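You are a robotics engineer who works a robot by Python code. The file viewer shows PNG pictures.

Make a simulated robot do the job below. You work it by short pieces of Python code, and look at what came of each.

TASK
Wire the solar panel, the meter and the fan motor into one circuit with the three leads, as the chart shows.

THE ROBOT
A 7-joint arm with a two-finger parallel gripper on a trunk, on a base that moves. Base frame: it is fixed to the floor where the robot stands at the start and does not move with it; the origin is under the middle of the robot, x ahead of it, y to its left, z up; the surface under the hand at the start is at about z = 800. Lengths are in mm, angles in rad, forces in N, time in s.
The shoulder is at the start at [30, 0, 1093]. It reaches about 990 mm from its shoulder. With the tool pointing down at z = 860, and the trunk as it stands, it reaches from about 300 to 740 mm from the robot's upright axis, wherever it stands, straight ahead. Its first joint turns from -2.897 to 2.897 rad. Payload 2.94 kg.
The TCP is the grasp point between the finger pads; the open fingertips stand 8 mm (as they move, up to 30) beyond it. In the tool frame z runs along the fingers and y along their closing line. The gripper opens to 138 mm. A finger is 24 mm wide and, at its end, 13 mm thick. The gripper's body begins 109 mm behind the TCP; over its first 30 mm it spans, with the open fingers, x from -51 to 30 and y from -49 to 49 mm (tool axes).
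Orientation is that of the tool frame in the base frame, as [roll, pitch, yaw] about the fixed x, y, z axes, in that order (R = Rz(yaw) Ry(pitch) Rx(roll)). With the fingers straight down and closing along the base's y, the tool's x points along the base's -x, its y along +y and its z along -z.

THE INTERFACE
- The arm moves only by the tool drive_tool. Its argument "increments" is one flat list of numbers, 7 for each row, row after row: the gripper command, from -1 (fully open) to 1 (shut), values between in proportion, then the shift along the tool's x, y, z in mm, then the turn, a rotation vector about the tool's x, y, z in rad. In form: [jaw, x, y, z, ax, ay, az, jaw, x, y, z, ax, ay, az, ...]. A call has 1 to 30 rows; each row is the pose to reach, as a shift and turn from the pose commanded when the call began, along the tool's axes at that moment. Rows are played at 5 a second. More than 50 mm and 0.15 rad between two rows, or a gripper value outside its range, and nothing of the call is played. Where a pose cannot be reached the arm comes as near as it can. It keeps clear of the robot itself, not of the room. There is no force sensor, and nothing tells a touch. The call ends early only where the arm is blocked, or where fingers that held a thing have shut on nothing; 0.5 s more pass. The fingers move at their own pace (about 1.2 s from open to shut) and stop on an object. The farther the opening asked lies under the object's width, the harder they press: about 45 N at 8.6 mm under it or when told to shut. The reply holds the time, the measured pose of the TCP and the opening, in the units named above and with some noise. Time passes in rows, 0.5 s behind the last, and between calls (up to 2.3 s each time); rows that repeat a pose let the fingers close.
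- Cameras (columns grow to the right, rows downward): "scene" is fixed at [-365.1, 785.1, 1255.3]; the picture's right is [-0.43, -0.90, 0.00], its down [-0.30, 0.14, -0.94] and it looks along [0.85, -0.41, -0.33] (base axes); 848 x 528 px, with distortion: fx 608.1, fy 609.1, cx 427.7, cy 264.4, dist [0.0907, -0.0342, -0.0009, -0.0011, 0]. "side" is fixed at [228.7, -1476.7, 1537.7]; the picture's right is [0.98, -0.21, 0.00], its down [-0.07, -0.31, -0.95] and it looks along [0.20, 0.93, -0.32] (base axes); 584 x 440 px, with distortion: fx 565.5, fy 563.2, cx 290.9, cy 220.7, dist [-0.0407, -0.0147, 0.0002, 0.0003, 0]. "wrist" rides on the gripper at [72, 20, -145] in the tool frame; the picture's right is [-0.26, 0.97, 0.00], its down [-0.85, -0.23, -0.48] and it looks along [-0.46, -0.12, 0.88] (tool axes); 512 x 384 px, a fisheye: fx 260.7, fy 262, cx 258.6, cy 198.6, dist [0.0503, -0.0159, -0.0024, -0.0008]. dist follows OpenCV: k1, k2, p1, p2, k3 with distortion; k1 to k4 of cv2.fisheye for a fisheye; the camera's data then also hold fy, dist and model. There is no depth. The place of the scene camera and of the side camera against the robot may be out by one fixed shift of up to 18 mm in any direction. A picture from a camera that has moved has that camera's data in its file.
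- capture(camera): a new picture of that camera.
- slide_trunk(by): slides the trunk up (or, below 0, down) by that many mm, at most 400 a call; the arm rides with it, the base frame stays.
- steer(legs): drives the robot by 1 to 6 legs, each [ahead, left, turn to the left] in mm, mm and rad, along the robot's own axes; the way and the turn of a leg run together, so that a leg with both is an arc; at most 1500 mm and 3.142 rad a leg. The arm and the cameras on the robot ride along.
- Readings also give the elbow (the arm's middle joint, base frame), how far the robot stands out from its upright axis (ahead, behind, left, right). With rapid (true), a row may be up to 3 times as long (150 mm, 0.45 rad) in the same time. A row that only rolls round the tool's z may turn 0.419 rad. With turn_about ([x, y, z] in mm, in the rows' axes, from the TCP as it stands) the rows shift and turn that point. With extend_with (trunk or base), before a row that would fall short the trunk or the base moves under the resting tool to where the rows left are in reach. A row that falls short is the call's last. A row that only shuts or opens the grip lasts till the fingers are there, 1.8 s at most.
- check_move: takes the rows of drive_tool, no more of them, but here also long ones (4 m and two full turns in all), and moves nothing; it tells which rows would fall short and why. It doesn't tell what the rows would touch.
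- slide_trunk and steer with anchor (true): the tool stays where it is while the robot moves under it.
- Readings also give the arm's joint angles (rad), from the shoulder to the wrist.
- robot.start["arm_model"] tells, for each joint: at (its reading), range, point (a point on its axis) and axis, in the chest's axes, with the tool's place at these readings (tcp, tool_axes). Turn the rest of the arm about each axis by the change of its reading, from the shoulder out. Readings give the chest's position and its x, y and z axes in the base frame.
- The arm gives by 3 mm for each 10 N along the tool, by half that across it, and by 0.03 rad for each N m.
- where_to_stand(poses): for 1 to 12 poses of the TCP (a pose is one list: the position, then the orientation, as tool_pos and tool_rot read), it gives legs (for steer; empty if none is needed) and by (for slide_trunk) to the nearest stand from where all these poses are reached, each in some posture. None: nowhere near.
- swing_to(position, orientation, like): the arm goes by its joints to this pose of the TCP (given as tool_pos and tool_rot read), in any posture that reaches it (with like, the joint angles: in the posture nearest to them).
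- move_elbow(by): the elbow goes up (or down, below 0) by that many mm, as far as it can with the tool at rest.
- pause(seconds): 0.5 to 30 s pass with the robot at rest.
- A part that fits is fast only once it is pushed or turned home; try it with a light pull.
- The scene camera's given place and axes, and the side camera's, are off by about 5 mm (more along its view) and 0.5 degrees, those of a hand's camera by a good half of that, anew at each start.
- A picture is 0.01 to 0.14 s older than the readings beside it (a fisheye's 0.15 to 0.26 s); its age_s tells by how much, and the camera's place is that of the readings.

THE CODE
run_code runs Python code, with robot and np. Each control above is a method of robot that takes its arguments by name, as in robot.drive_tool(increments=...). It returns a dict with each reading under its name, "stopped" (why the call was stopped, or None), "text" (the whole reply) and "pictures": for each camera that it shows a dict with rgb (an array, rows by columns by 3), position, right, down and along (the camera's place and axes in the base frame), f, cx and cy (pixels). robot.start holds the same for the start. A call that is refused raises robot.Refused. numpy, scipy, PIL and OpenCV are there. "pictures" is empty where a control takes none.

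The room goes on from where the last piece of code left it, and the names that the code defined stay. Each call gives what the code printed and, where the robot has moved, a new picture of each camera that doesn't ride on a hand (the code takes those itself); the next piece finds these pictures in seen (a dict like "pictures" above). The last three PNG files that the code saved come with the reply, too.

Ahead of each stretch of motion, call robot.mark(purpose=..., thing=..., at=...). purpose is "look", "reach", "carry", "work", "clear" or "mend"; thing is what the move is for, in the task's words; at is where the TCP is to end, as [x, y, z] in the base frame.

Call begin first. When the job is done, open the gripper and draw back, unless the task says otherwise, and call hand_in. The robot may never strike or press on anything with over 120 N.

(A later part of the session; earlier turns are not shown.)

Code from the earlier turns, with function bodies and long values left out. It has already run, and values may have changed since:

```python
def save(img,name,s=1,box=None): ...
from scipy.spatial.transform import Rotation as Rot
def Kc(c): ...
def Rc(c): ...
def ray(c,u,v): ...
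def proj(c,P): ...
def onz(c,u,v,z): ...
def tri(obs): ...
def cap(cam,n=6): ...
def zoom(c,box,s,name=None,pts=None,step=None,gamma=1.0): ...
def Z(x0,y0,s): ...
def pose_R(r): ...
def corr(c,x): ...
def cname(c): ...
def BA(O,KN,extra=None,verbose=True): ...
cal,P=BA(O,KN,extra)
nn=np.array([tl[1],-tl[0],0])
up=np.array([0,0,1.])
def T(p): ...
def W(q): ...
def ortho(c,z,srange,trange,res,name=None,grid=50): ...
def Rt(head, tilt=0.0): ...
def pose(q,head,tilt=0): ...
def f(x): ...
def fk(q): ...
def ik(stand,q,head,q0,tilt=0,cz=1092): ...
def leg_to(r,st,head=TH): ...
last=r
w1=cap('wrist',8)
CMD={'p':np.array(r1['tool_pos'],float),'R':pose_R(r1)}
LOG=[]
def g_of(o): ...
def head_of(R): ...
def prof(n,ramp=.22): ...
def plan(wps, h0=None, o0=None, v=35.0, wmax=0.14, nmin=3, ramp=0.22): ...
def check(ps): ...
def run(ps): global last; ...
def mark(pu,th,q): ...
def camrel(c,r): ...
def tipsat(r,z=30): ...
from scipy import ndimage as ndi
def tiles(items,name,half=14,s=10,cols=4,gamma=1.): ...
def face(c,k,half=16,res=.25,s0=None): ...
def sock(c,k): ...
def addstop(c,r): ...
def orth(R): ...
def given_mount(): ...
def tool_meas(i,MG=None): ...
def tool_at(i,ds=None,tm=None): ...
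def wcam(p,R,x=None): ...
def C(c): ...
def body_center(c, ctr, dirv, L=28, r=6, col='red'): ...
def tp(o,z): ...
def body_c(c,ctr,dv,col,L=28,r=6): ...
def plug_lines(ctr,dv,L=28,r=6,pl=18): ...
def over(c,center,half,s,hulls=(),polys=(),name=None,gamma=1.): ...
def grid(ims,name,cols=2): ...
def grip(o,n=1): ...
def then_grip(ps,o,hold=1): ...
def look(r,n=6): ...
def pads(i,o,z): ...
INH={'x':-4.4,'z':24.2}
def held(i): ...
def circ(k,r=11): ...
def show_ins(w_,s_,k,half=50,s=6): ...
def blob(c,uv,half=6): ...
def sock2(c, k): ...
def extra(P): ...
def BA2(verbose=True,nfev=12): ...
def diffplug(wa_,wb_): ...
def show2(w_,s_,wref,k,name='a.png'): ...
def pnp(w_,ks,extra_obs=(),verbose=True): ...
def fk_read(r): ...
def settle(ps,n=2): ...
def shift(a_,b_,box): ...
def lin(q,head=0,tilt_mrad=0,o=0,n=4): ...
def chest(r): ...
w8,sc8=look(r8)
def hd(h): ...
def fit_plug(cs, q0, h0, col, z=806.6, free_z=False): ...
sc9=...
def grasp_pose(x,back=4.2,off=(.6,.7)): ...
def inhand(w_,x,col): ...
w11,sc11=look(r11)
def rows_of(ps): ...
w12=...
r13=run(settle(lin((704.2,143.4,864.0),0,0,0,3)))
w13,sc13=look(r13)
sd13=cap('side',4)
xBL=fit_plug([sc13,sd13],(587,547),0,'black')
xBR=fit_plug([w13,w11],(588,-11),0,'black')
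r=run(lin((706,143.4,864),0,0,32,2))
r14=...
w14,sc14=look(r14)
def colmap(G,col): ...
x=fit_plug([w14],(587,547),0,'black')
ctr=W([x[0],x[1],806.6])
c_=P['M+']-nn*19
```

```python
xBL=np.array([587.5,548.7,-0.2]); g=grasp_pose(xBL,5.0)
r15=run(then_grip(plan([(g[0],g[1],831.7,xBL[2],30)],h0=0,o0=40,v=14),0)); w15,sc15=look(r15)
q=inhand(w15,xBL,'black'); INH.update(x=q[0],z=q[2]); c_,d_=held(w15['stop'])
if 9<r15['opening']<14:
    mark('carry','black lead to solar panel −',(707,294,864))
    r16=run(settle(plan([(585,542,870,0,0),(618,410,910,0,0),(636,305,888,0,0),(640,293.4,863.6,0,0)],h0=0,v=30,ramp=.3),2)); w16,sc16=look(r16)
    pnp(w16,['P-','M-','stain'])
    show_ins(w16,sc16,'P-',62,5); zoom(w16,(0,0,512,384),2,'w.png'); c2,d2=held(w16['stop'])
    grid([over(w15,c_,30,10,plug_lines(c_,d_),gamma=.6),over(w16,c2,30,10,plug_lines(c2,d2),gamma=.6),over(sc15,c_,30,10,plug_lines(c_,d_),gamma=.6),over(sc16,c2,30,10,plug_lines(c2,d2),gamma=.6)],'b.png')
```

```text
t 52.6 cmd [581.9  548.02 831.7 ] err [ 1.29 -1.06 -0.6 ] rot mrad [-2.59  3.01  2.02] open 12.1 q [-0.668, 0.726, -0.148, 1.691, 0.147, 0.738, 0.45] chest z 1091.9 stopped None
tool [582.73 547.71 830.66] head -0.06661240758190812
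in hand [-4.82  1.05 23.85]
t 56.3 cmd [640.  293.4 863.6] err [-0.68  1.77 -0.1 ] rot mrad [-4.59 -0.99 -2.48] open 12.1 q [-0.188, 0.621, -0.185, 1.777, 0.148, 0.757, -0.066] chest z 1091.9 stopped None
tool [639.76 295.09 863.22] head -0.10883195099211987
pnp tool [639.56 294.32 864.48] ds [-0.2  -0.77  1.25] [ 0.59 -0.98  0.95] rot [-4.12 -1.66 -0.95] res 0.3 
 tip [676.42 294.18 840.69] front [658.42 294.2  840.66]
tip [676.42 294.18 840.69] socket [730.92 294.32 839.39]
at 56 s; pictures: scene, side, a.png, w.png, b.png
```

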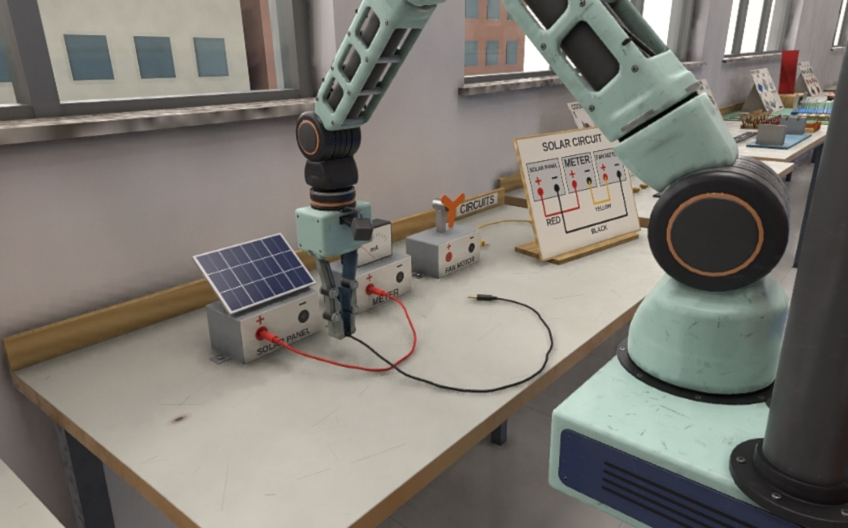

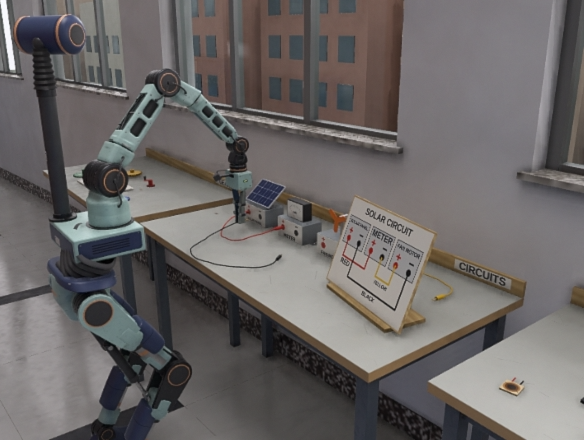

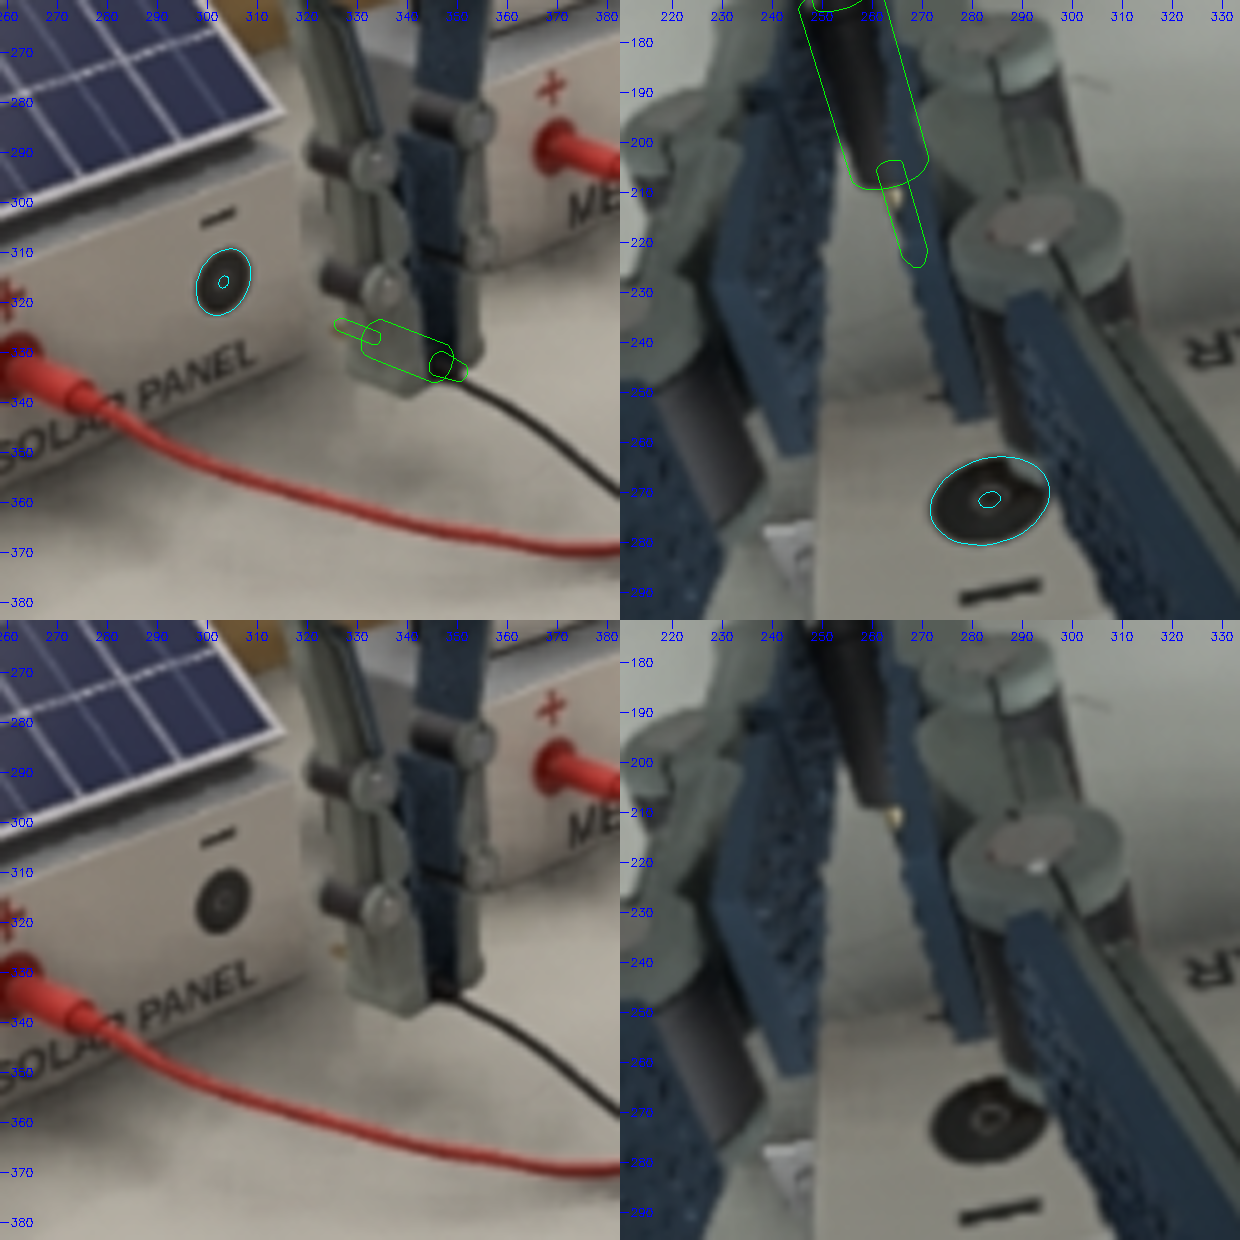

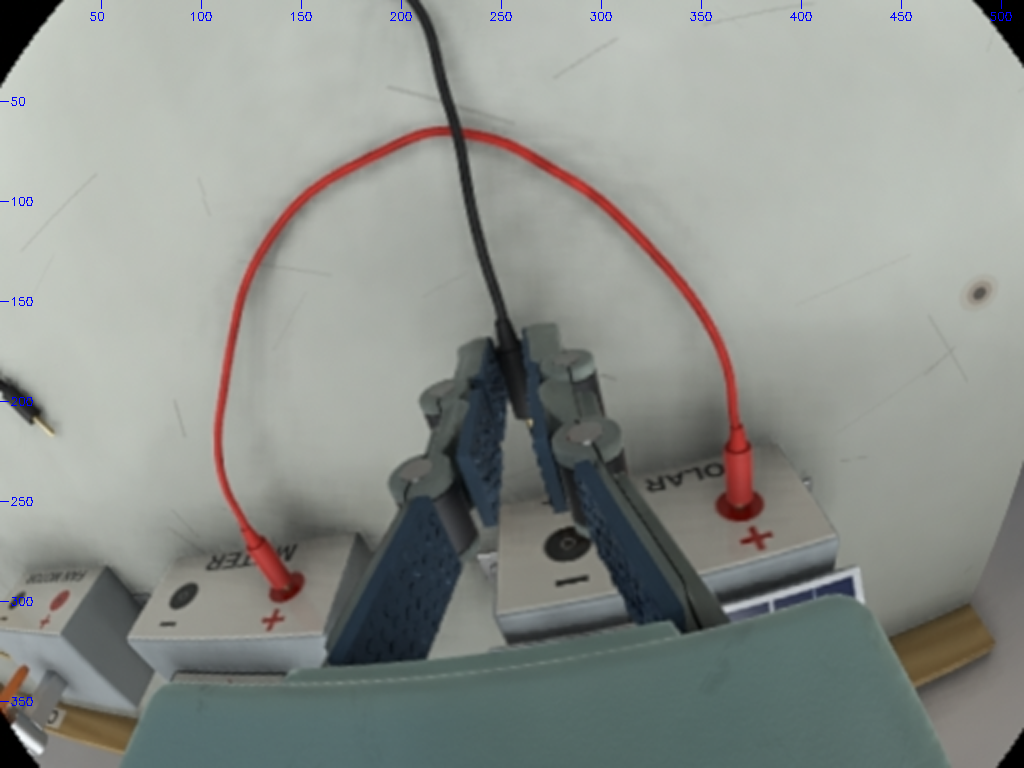

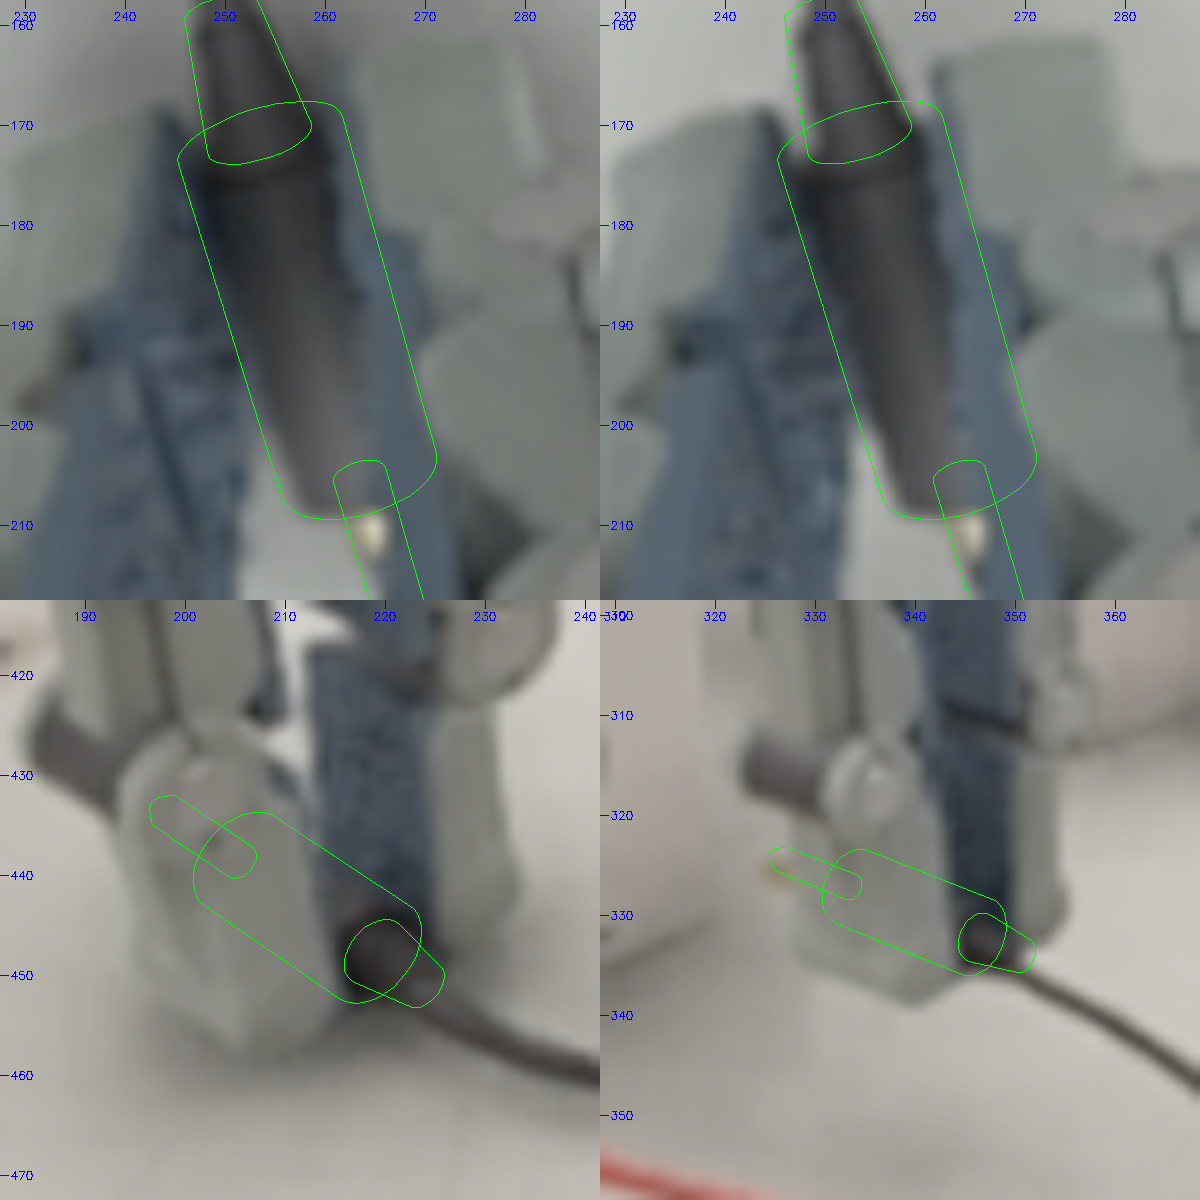

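```python
def tip_scene(w_,s_,uv):
    p,R=tool_at(w_['stop']); o,d=ray(C(s_),*uv); o2=R.T@(o-p); d2=R.T@d; q=o2-d2*o2[1]/d2[1]; print('tip in tool',q,'table',T(p+R@q)); return T(p+R@q)
tp_=tip_scene(w16,sc16,(326.2,325.6))
def insert(name,k,w_,tip,ks,dz=.3):
    c0=T(CMD['p']); S_=T(P[k]); c_,d_=held(w_['stop']); front=T(c_+14*d_)
    t_=c0[1]+S_[1]-tip[1]; z_=c0[2]+S_[2]-tip[2]+dz; home=c0[0]+(S_[0]-5.2)-front[0]; print('home cmd',home,t_,z_)
    mark('work',name,(home,S_[1],z_))
    r=run(plan([(home-32,t_,z_,0,0),(home-6.5,t_,z_,0,0)],h0=0,v=10,ramp=.4)); chest(r)
    if r['stopped'] or LOG[-1][1][0]<-2.6 or LOG[-1][2][1]>10: print('HELD UP'); return look(r)
    r=run(settle(lin((home+6.5,t_,z_-.2),0,14,0,5))); chest(r); wa_,sa_=look(r); pnp(wa_,ks)
    c_,d_=held(wa_['stop']); f1=T(c_+14*d_)[0]
    if abs(f1-(S_[0]-5.2))>1.5: print('OTHER DEPTH'); return wa_,sa_
    r=run(settle(lin((home+(f1-S_[0]+5.2)-2.2,t_,z_),0,0,0,3))); chest(r); wb_,sb_=look(r); pnp(wb_,ks)
    return wb_,sb_
w17,sc17=insert('black lead into solar panel −','P-',w16,tp_,['M-','stain'])
show2(w17,sc17,w16,'P-'); zoom(w17,(0,0,512,384),2,'w.png');
```

```text
tip in tool [-36.37   0.    26.27] table [675.97 294.17 838.26]
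home cmd 707.2986441991007 293.5436150607893 865.032016994121
t 58.9 cmd [700.8  293.54 865.03] err [-1.19 -0.35 -0.63] rot mrad [ 0.41  6.   -1.48] open 12.1 q [-0.157, 0.754, -0.175, 1.517, 0.154, 0.89, -0.065] chest z 1091.8 stopped None
chest [ 109.87  271.2  1091.8 ] [  -0.27   -0.1  1000.  ]
t 60.4 cmd [713.8  293.54 864.83] err [-2.62  0.16 -0.63] rot mrad [-2.59 10.   -0.5 ] open 12.1 q [-0.154, 0.775, -0.173, 1.478, 0.152, 0.899, -0.065] chest z 1093.1 stopped None
chest [ 111.18  270.71 1093.1 ] [  -0.81    0.15 1000.  ]
tool [710.95 294.47 864.07] head -0.00023749662691214808
pnp tool [709.61 294.82 865.01] ds [-1.33  0.34  0.94] [1.91 1.31 3.83] rot [ 0.36 -1.99  3.82] res 0.3 
 tip [746.48 294.96 841.23] front [728.48 294.9  841.19]
OTHER DEPTH
tip [746.48 294.96 841.23] socket [730.92 294.32 839.39]
at 60 s; pictures: scene, side, a.png, w.png
```

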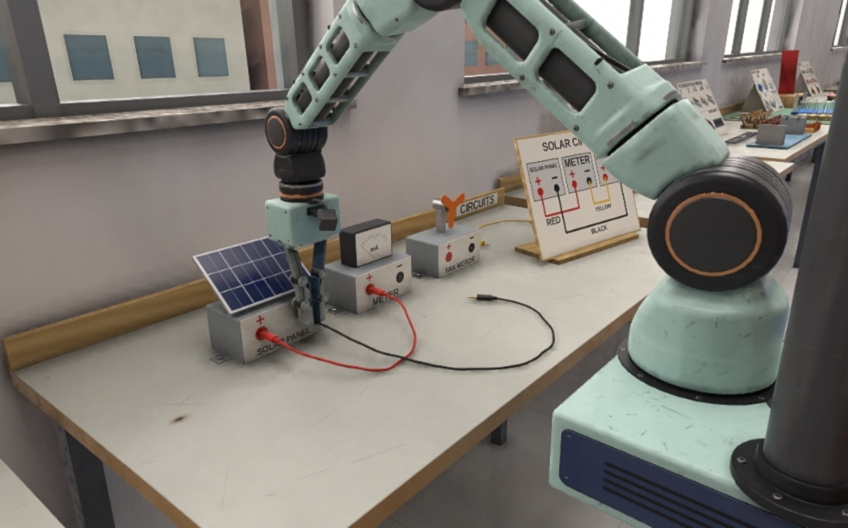

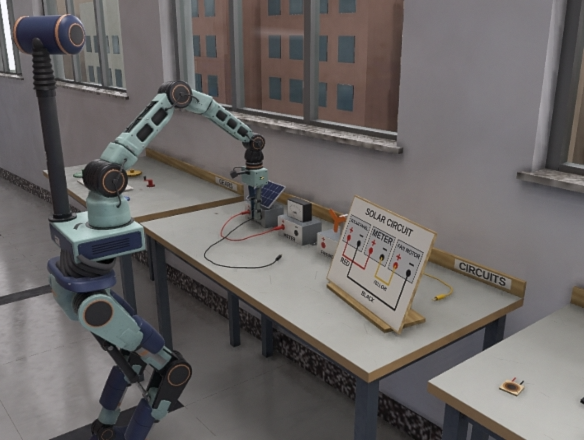

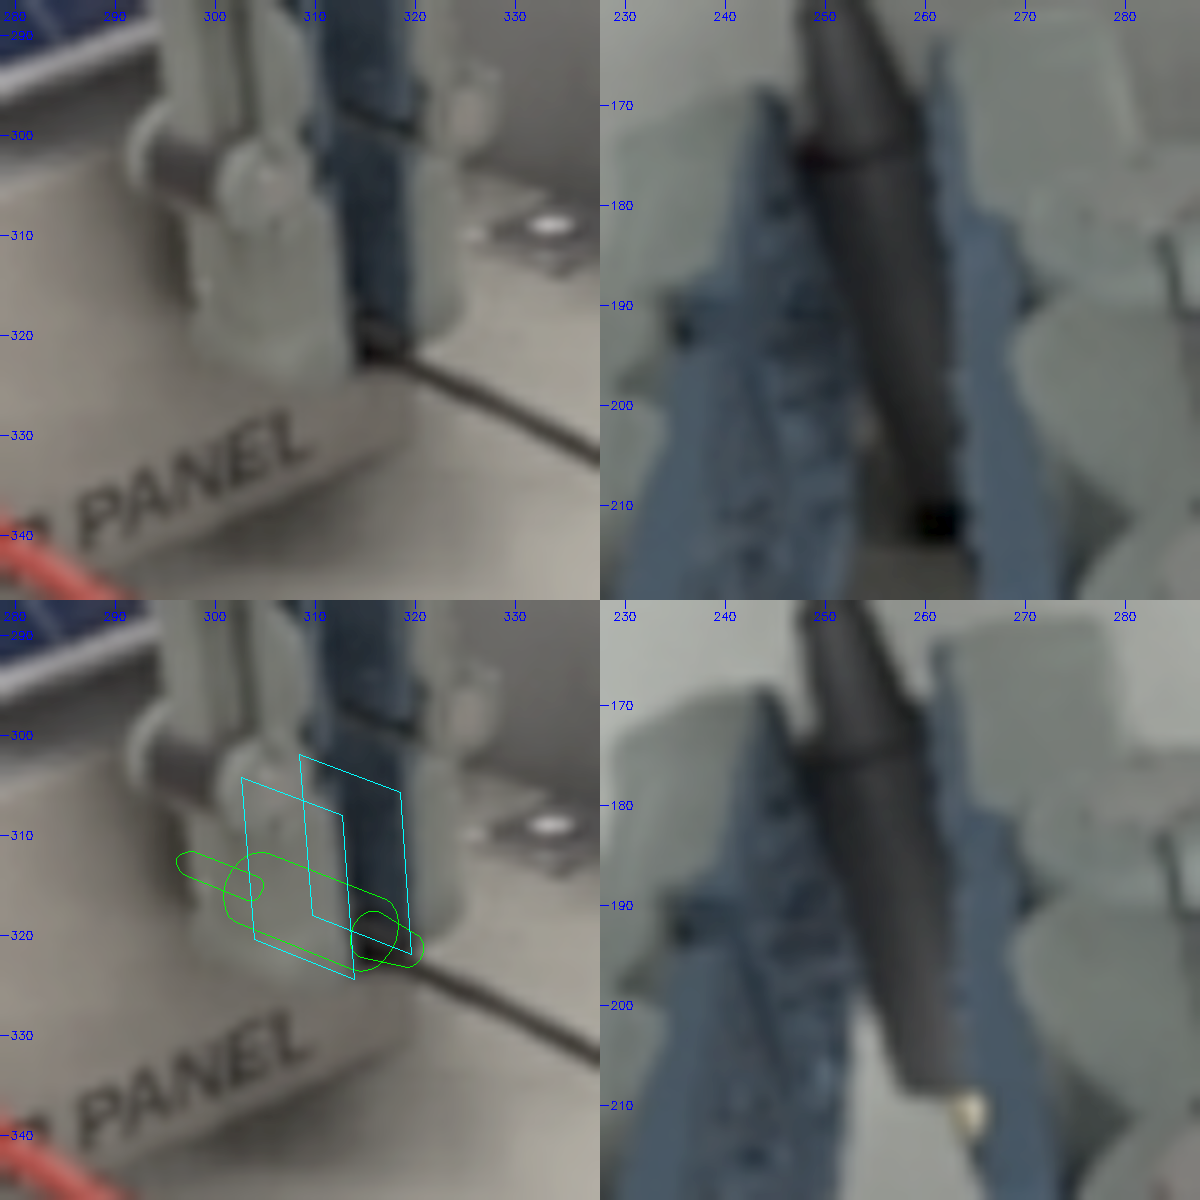

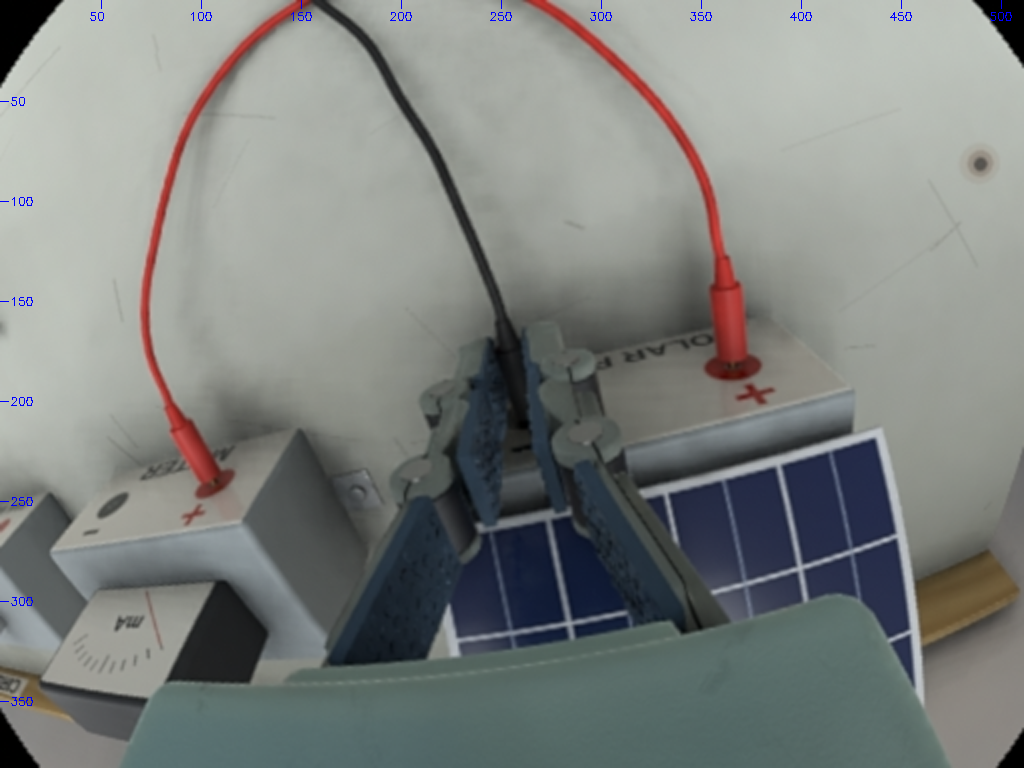

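```python
c0=T(CMD['p'])
r18=run(settle(lin((c0[0]+4.5,c0[1],c0[2]),0,20,0,3))); chest(r18); w18,sc18=look(r18); pnp(w18,['M-','stain'])
show2(w18,sc18,w17,'P-')
grid([over(w18,P[k]-nn*15,30,10,plug_lines(P[k]-nn*19,nn) if o_ else [],[circ(k)] if o_ else [],gamma=.7) for k in ('P+','M+') for o_ in (0,1)],'b.png')
```

```text
t 61.5 cmd [718.3  293.54 864.83] err [-8.    1.34 -0.73] rot mrad [ 2.61 18.   -1.45] open 12.1 q [-0.15, 0.78, -0.171, 1.47, 0.154, 0.904, -0.063] chest z 1093.6 stopped None
chest [ 110.06  270.89 1093.6 ] [  -1.61   -0.14 1000.  ]
tool [710.95 294.83 864.63] head -0.08718527495933871
pnp tool [710.39 294.59 865.09] ds [-0.56 -0.24  0.46] [-1.12  0.33 -0.37] rot [ 0.69 -1.38 -1.89] res 0.1 
 tip [747.24 294.53 841.29] front [729.24 294.57 841.27]
tip [747.24 294.53 841.29] socket [730.92 294.32 839.39]
at 62 s; pictures: scene, side, a.png, b.png
```

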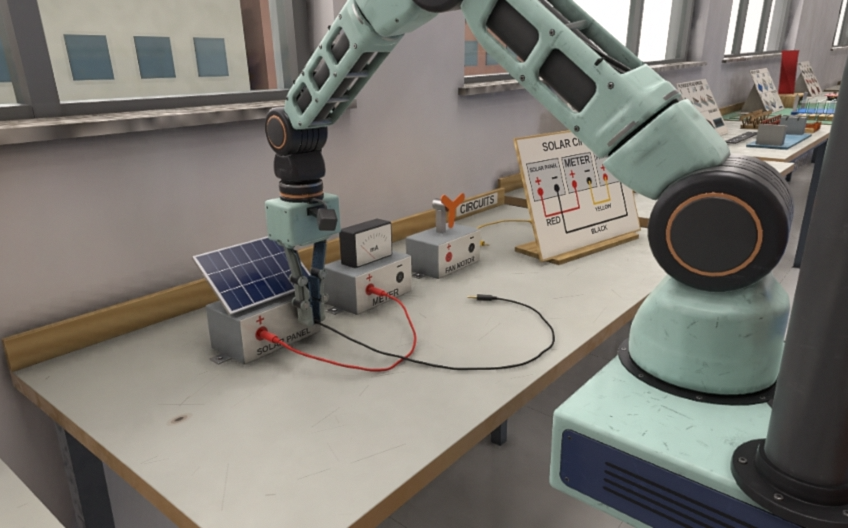

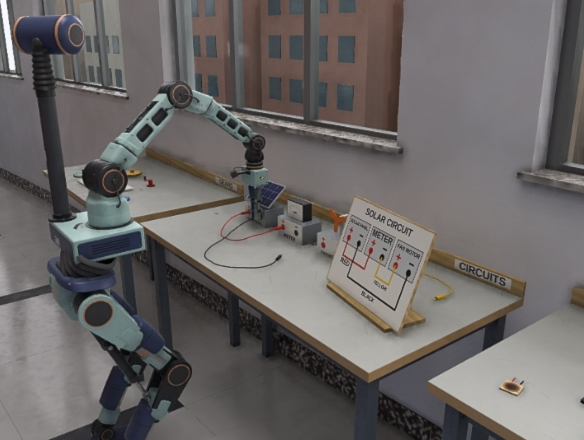

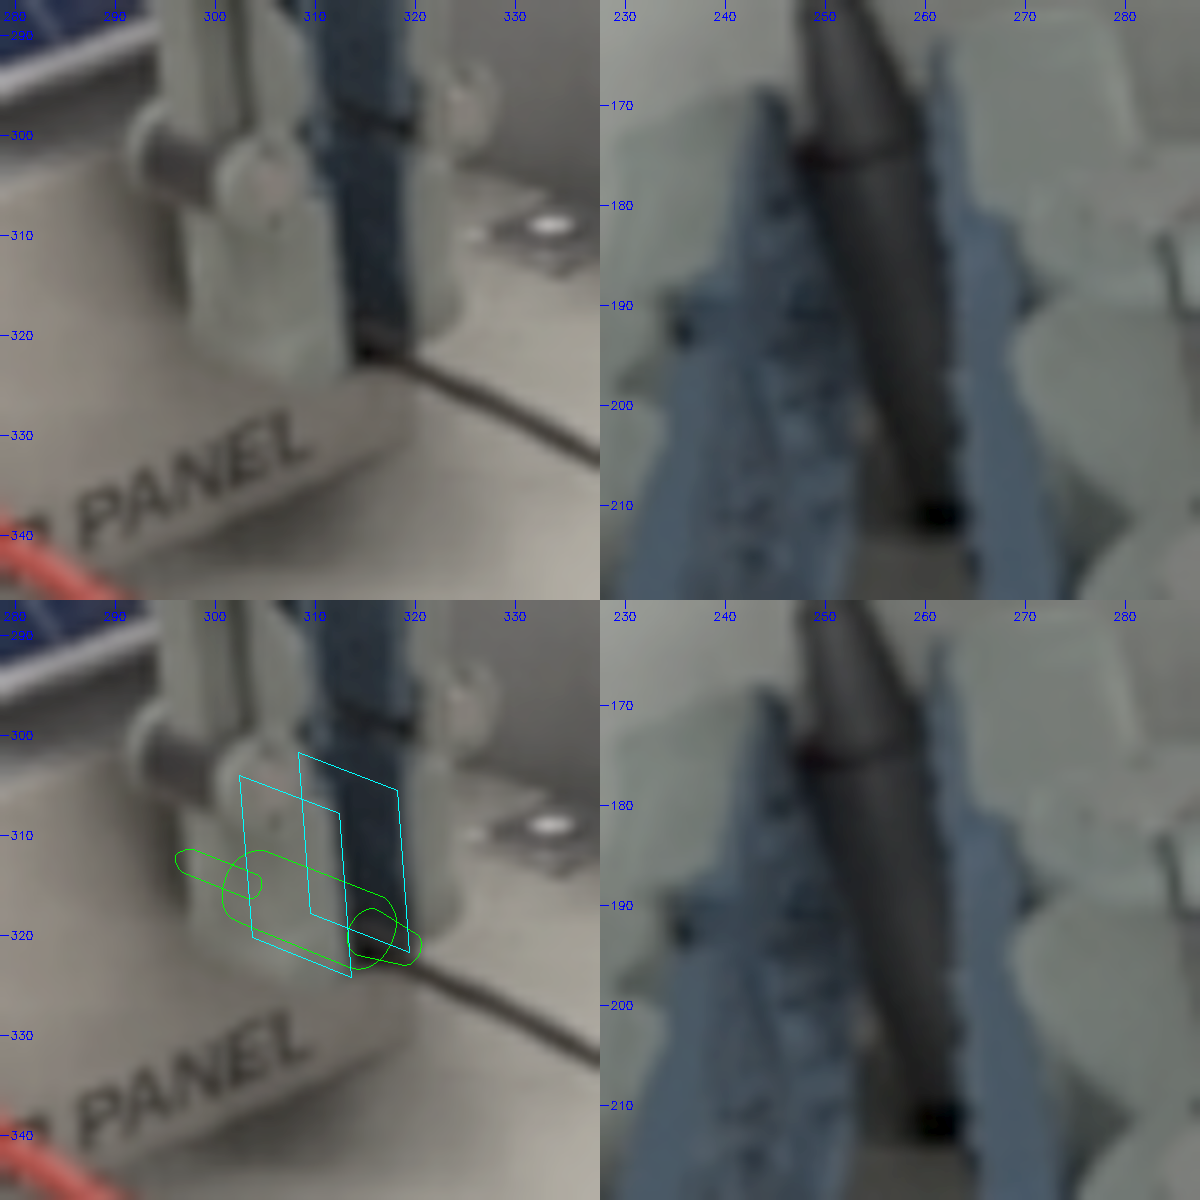

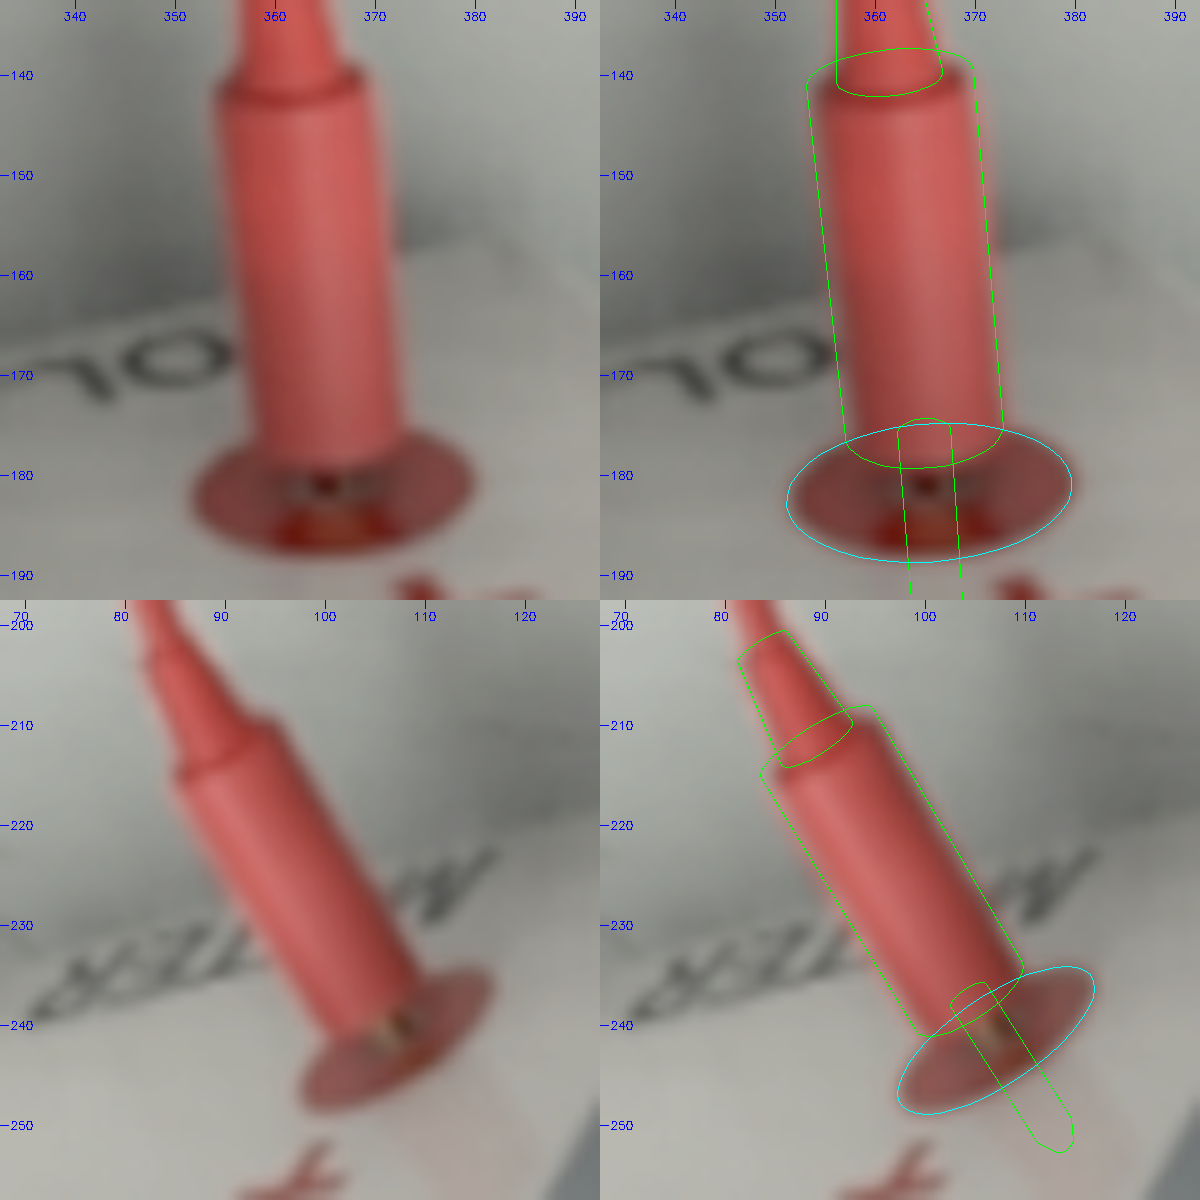

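```python
mark('work','black lead in solar panel −, light pull',(708,294,864.5))
r19=run(settle(lin((708.2,c0[1],c0[2]),0,0,0,3))); chest(r19); w19,sc19=look(r19,10); pnp(w19,['M-','stain'])
sd19=cap('side',6)
def vprof(s_,k,col='red'):
    out=[]
    for ds in (14,18,22,26,29):
        zz=np.arange(-14,14.01,.25); uv=proj(C(s_),P[k]-nn*ds+zz[:,None]*up); v=ndi.map_coordinates(colmap(s_['rgb'],col),[uv[:,1],uv[:,0]],order=1); v=np.clip(v-.3,0,.5)
        out.append((v*zz).sum()/v.sum())
    return np.array(out)
print(vprof(sc19,'P+'),vprof(sc19,'M+'),vprof(sc9,'P+'),vprof(sc14,'M+'))
q=T(onz(C(sc19),484,297.5,806.6)); q2=T(onz(C(sc19),468,297.5,806.6)); print(q,q2)
x=fit_plug([sc19,sd19],q,np.degrees(np.arctan2(*(q2-q)[1::-1])),'black'); print(x); xBR=x; ctr=W([x[0],x[1],806.6])
grid([over(c,ctr,25,12,plug_lines(ctr,hd(x[2]))) for c in (sc19,sd19)],'a.png')
ortho(w11,805,(650,1000),(-620,-100),.5,'b.png'); ortho(w1,805,(650,1000),(-620,-100),.5,'w.png');
```

```text
t 62.6 cmd [708.2  293.54 864.83] err [ 2.05  1.47 -0.73] rot mrad [-1.6  -3.   -5.48] open 12.1 q [-0.173, 0.775, -0.201, 1.48, 0.176, 0.901, -0.077] chest z 1092.3 stopped None
chest [ 112.87  271.25 1092.3 ] [   0.54   -0.03 1000.  ]
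tool [710.54 294.98 864.34] head -0.2713695613171782
pnp tool [710.26 294.93 865.13] ds [-0.28 -0.05  0.8 ] [-0.5   0.24  0.9 ] rot [-2.16 -2.58 -3.84] res 0.1 
 tip [747.14 294.74 841.38] front [729.14 294.8  841.33]
[1.41 0.46 0.5  0.93 1.29] [0.69 0.46 0.49 0.75 1.09] [1.91 0.68 0.51 0.89 1.23] [0.65 0.4  0.44 0.71 1.06]
[592.38 -16.08 806.6 ] [615.61   2.59 806.6 ]
[592.66 -16.37  32.39]
at 63 s; pictures: scene, side, a.png, b.png, w.png
```

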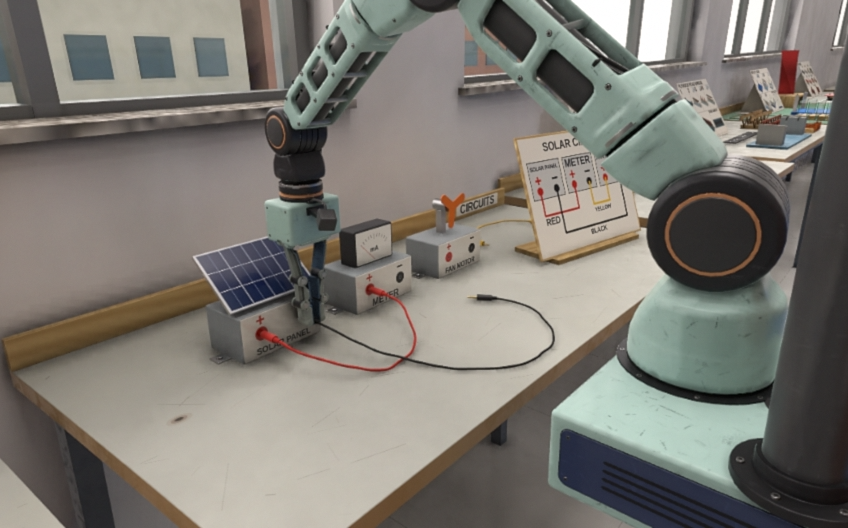

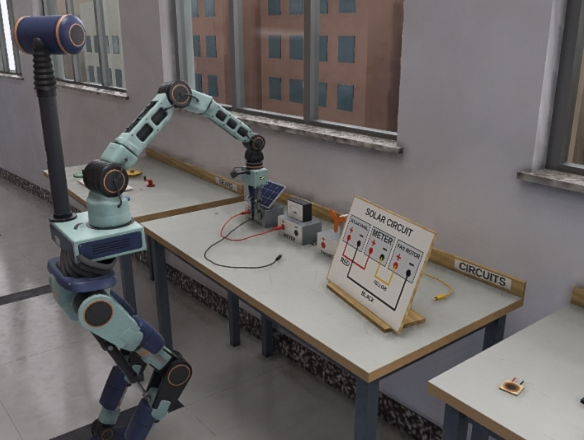

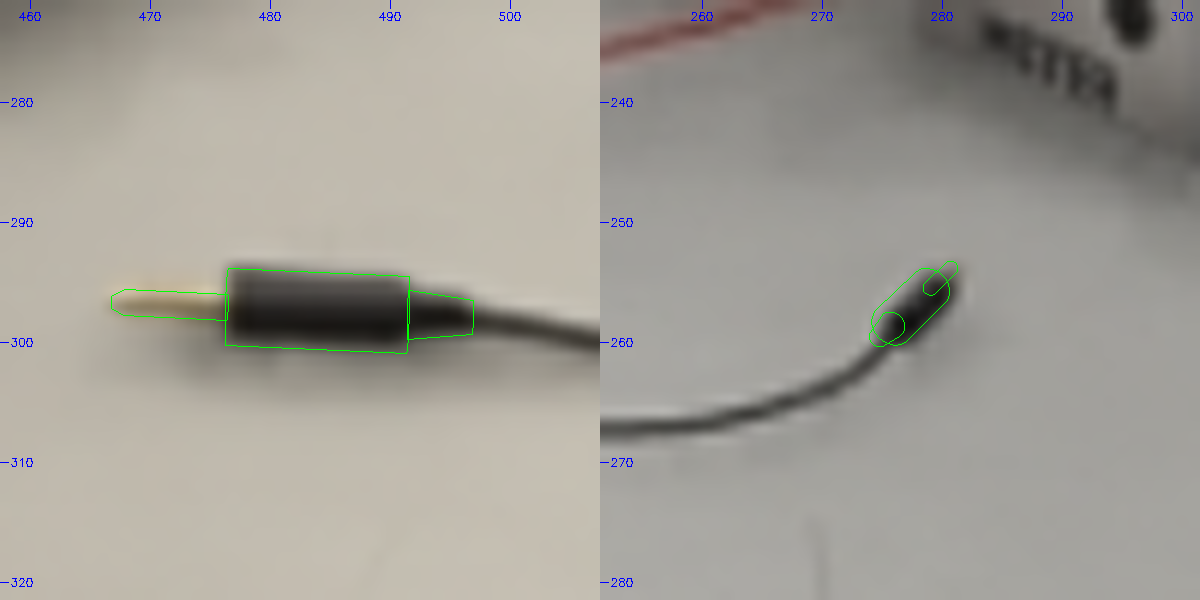

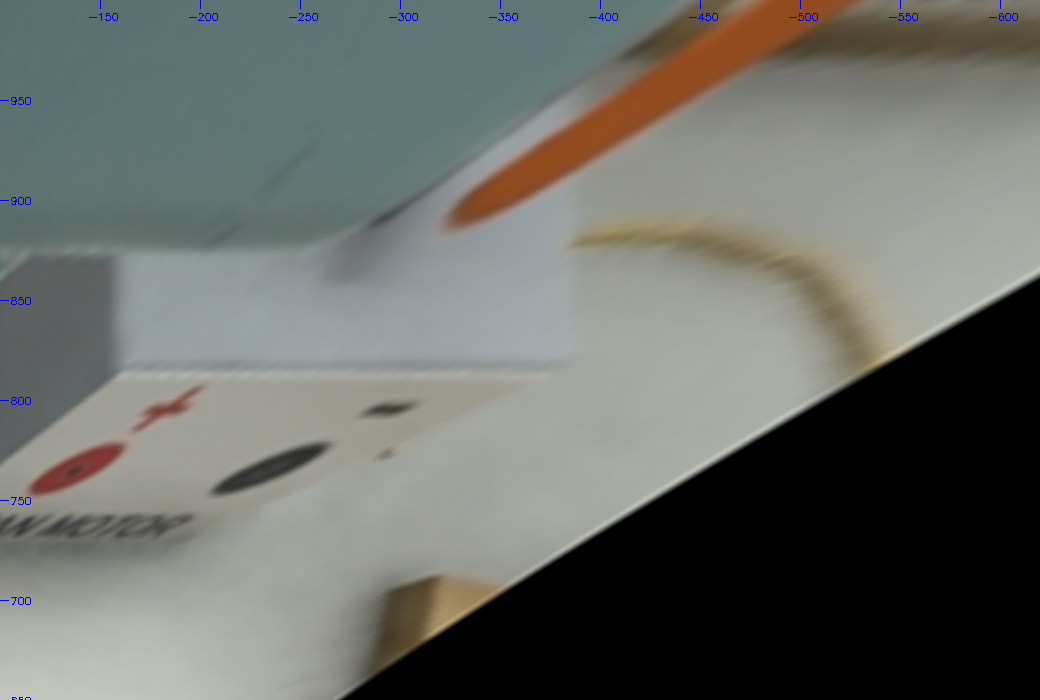

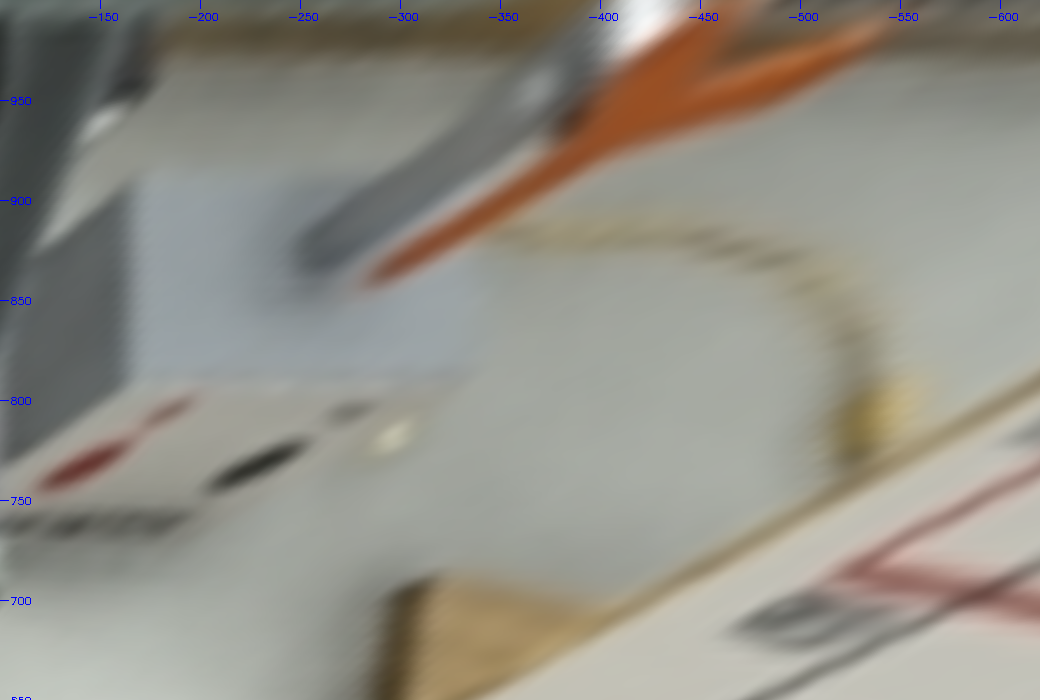

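```python
mark('clear','black lead in solar panel −',(500,250,925))
r=run(lin((710,c0[1],c0[2]),0,0,32,2))
r=run(plan([(695,293,903,1,36),(500,250,925,32,40)],h0=0,o0=32,v=35,ramp=.3))
def steer_to(st):
    global last
    a_=last['robot x, y, heading']; r=robot.steer(legs=[leg_to(last,st,a_[2])]); last=r; b_=r['robot x, y, heading']
    Rz=Rot.from_rotvec([0,0,b_[2]-a_[2]]).as_matrix()
    CMD['p']=Rz@(CMD['p']-[a_[0],a_[1],0])+[b_[0],b_[1],0]; CMD['R']=Rz@CMD['R']
    print(r['text']); print('base',T([b_[0],b_[1],0]),'cmd',T(CMD['p']),'err',T(np.array(r['tool_pos'])-CMD['p'])); return r
mark('reach','black lead, free plug',(588,-19,831))
r20=steer_to((200,0)); w20,sc20=look(r20)
pnp(w20,['M-','F+','F-']); x=fit_plug([w20],xBR[:2],xBR[2],'black'); print(x); ctr=W([x[0],x[1],806.6]); c_=P['P-']-nn*16
grid([over(c,ctr,35,8,plug_lines(ctr,hd(x[2]))) for c in (sc20,w20)]+[over(sc20,c_,20,14,gamma=.55),over(sc20,c_,20,14,plug_lines(c_,nn),gamma=.55)],'a.png')
zoom(w20,(0,0,512,384),2,'w.png');
```

```text
t 63.9 cmd [710.   293.54 864.83] err [-0.09  0.75 -1.53] rot mrad [-1.6  -3.   -5.48] open 32.4 q [-0.171, 0.775, -0.201, 1.48, 0.176, 0.902, -0.077] chest z 1092.3 stopped None
t 66.3 cmd [500. 250. 925.] err [ 0.28  0.36 -0.9 ] rot mrad [-1.03 -8.9  -0.  ] open 38.4 q [-0.058, 0.199, -0.127, 2.232, 0.038, 0.705, -0.653] chest z 1092.2 stopped None
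t: 69.2
tool_pos: [541.9, 231.3, 924.3]
tool_rot: [-3.138, 0.003, -2.158]
opening: 38.4
joint angles: [-0.058, 0.202, -0.127, 2.229, 0.038, 0.707, -0.651]
elbow: [300.8, 148.3, 1439.9]
trunk travel left (down, up): [-313.0, 141.0]
robot x, y, heading: [175.1, 88.1, 0.429]
stands out: [442.0, 283.0, 292.0, 283.0]
chest position: [177.4, 88.1, 1091.9]
chest axes: [[0.9089, 0.417, 0.0], [-0.417, 0.9089, -0.0002], [-0.0001, 0.0001, 1.0]]
base [195.89   6.88   0.  ] cmd [583.94 -14.36 925.  ] err [ 5.04 -1.93 -0.7 ]
tool [588.65 -16.53 923.83] head 31.710261708659434
pnp tool [589.28 -16.43 924.61] ds [0.63 0.1  0.78] [ 0.38 -2.62 -0.79] rot [ -2.62  -5.81 552.65] res 0.1 
 tip [620.77   2.88 900.94] front [605.45  -6.57 900.85]
[593.52 -18.46  32.69]
at 69 s; pictures: scene, side, a.png, w.png
```

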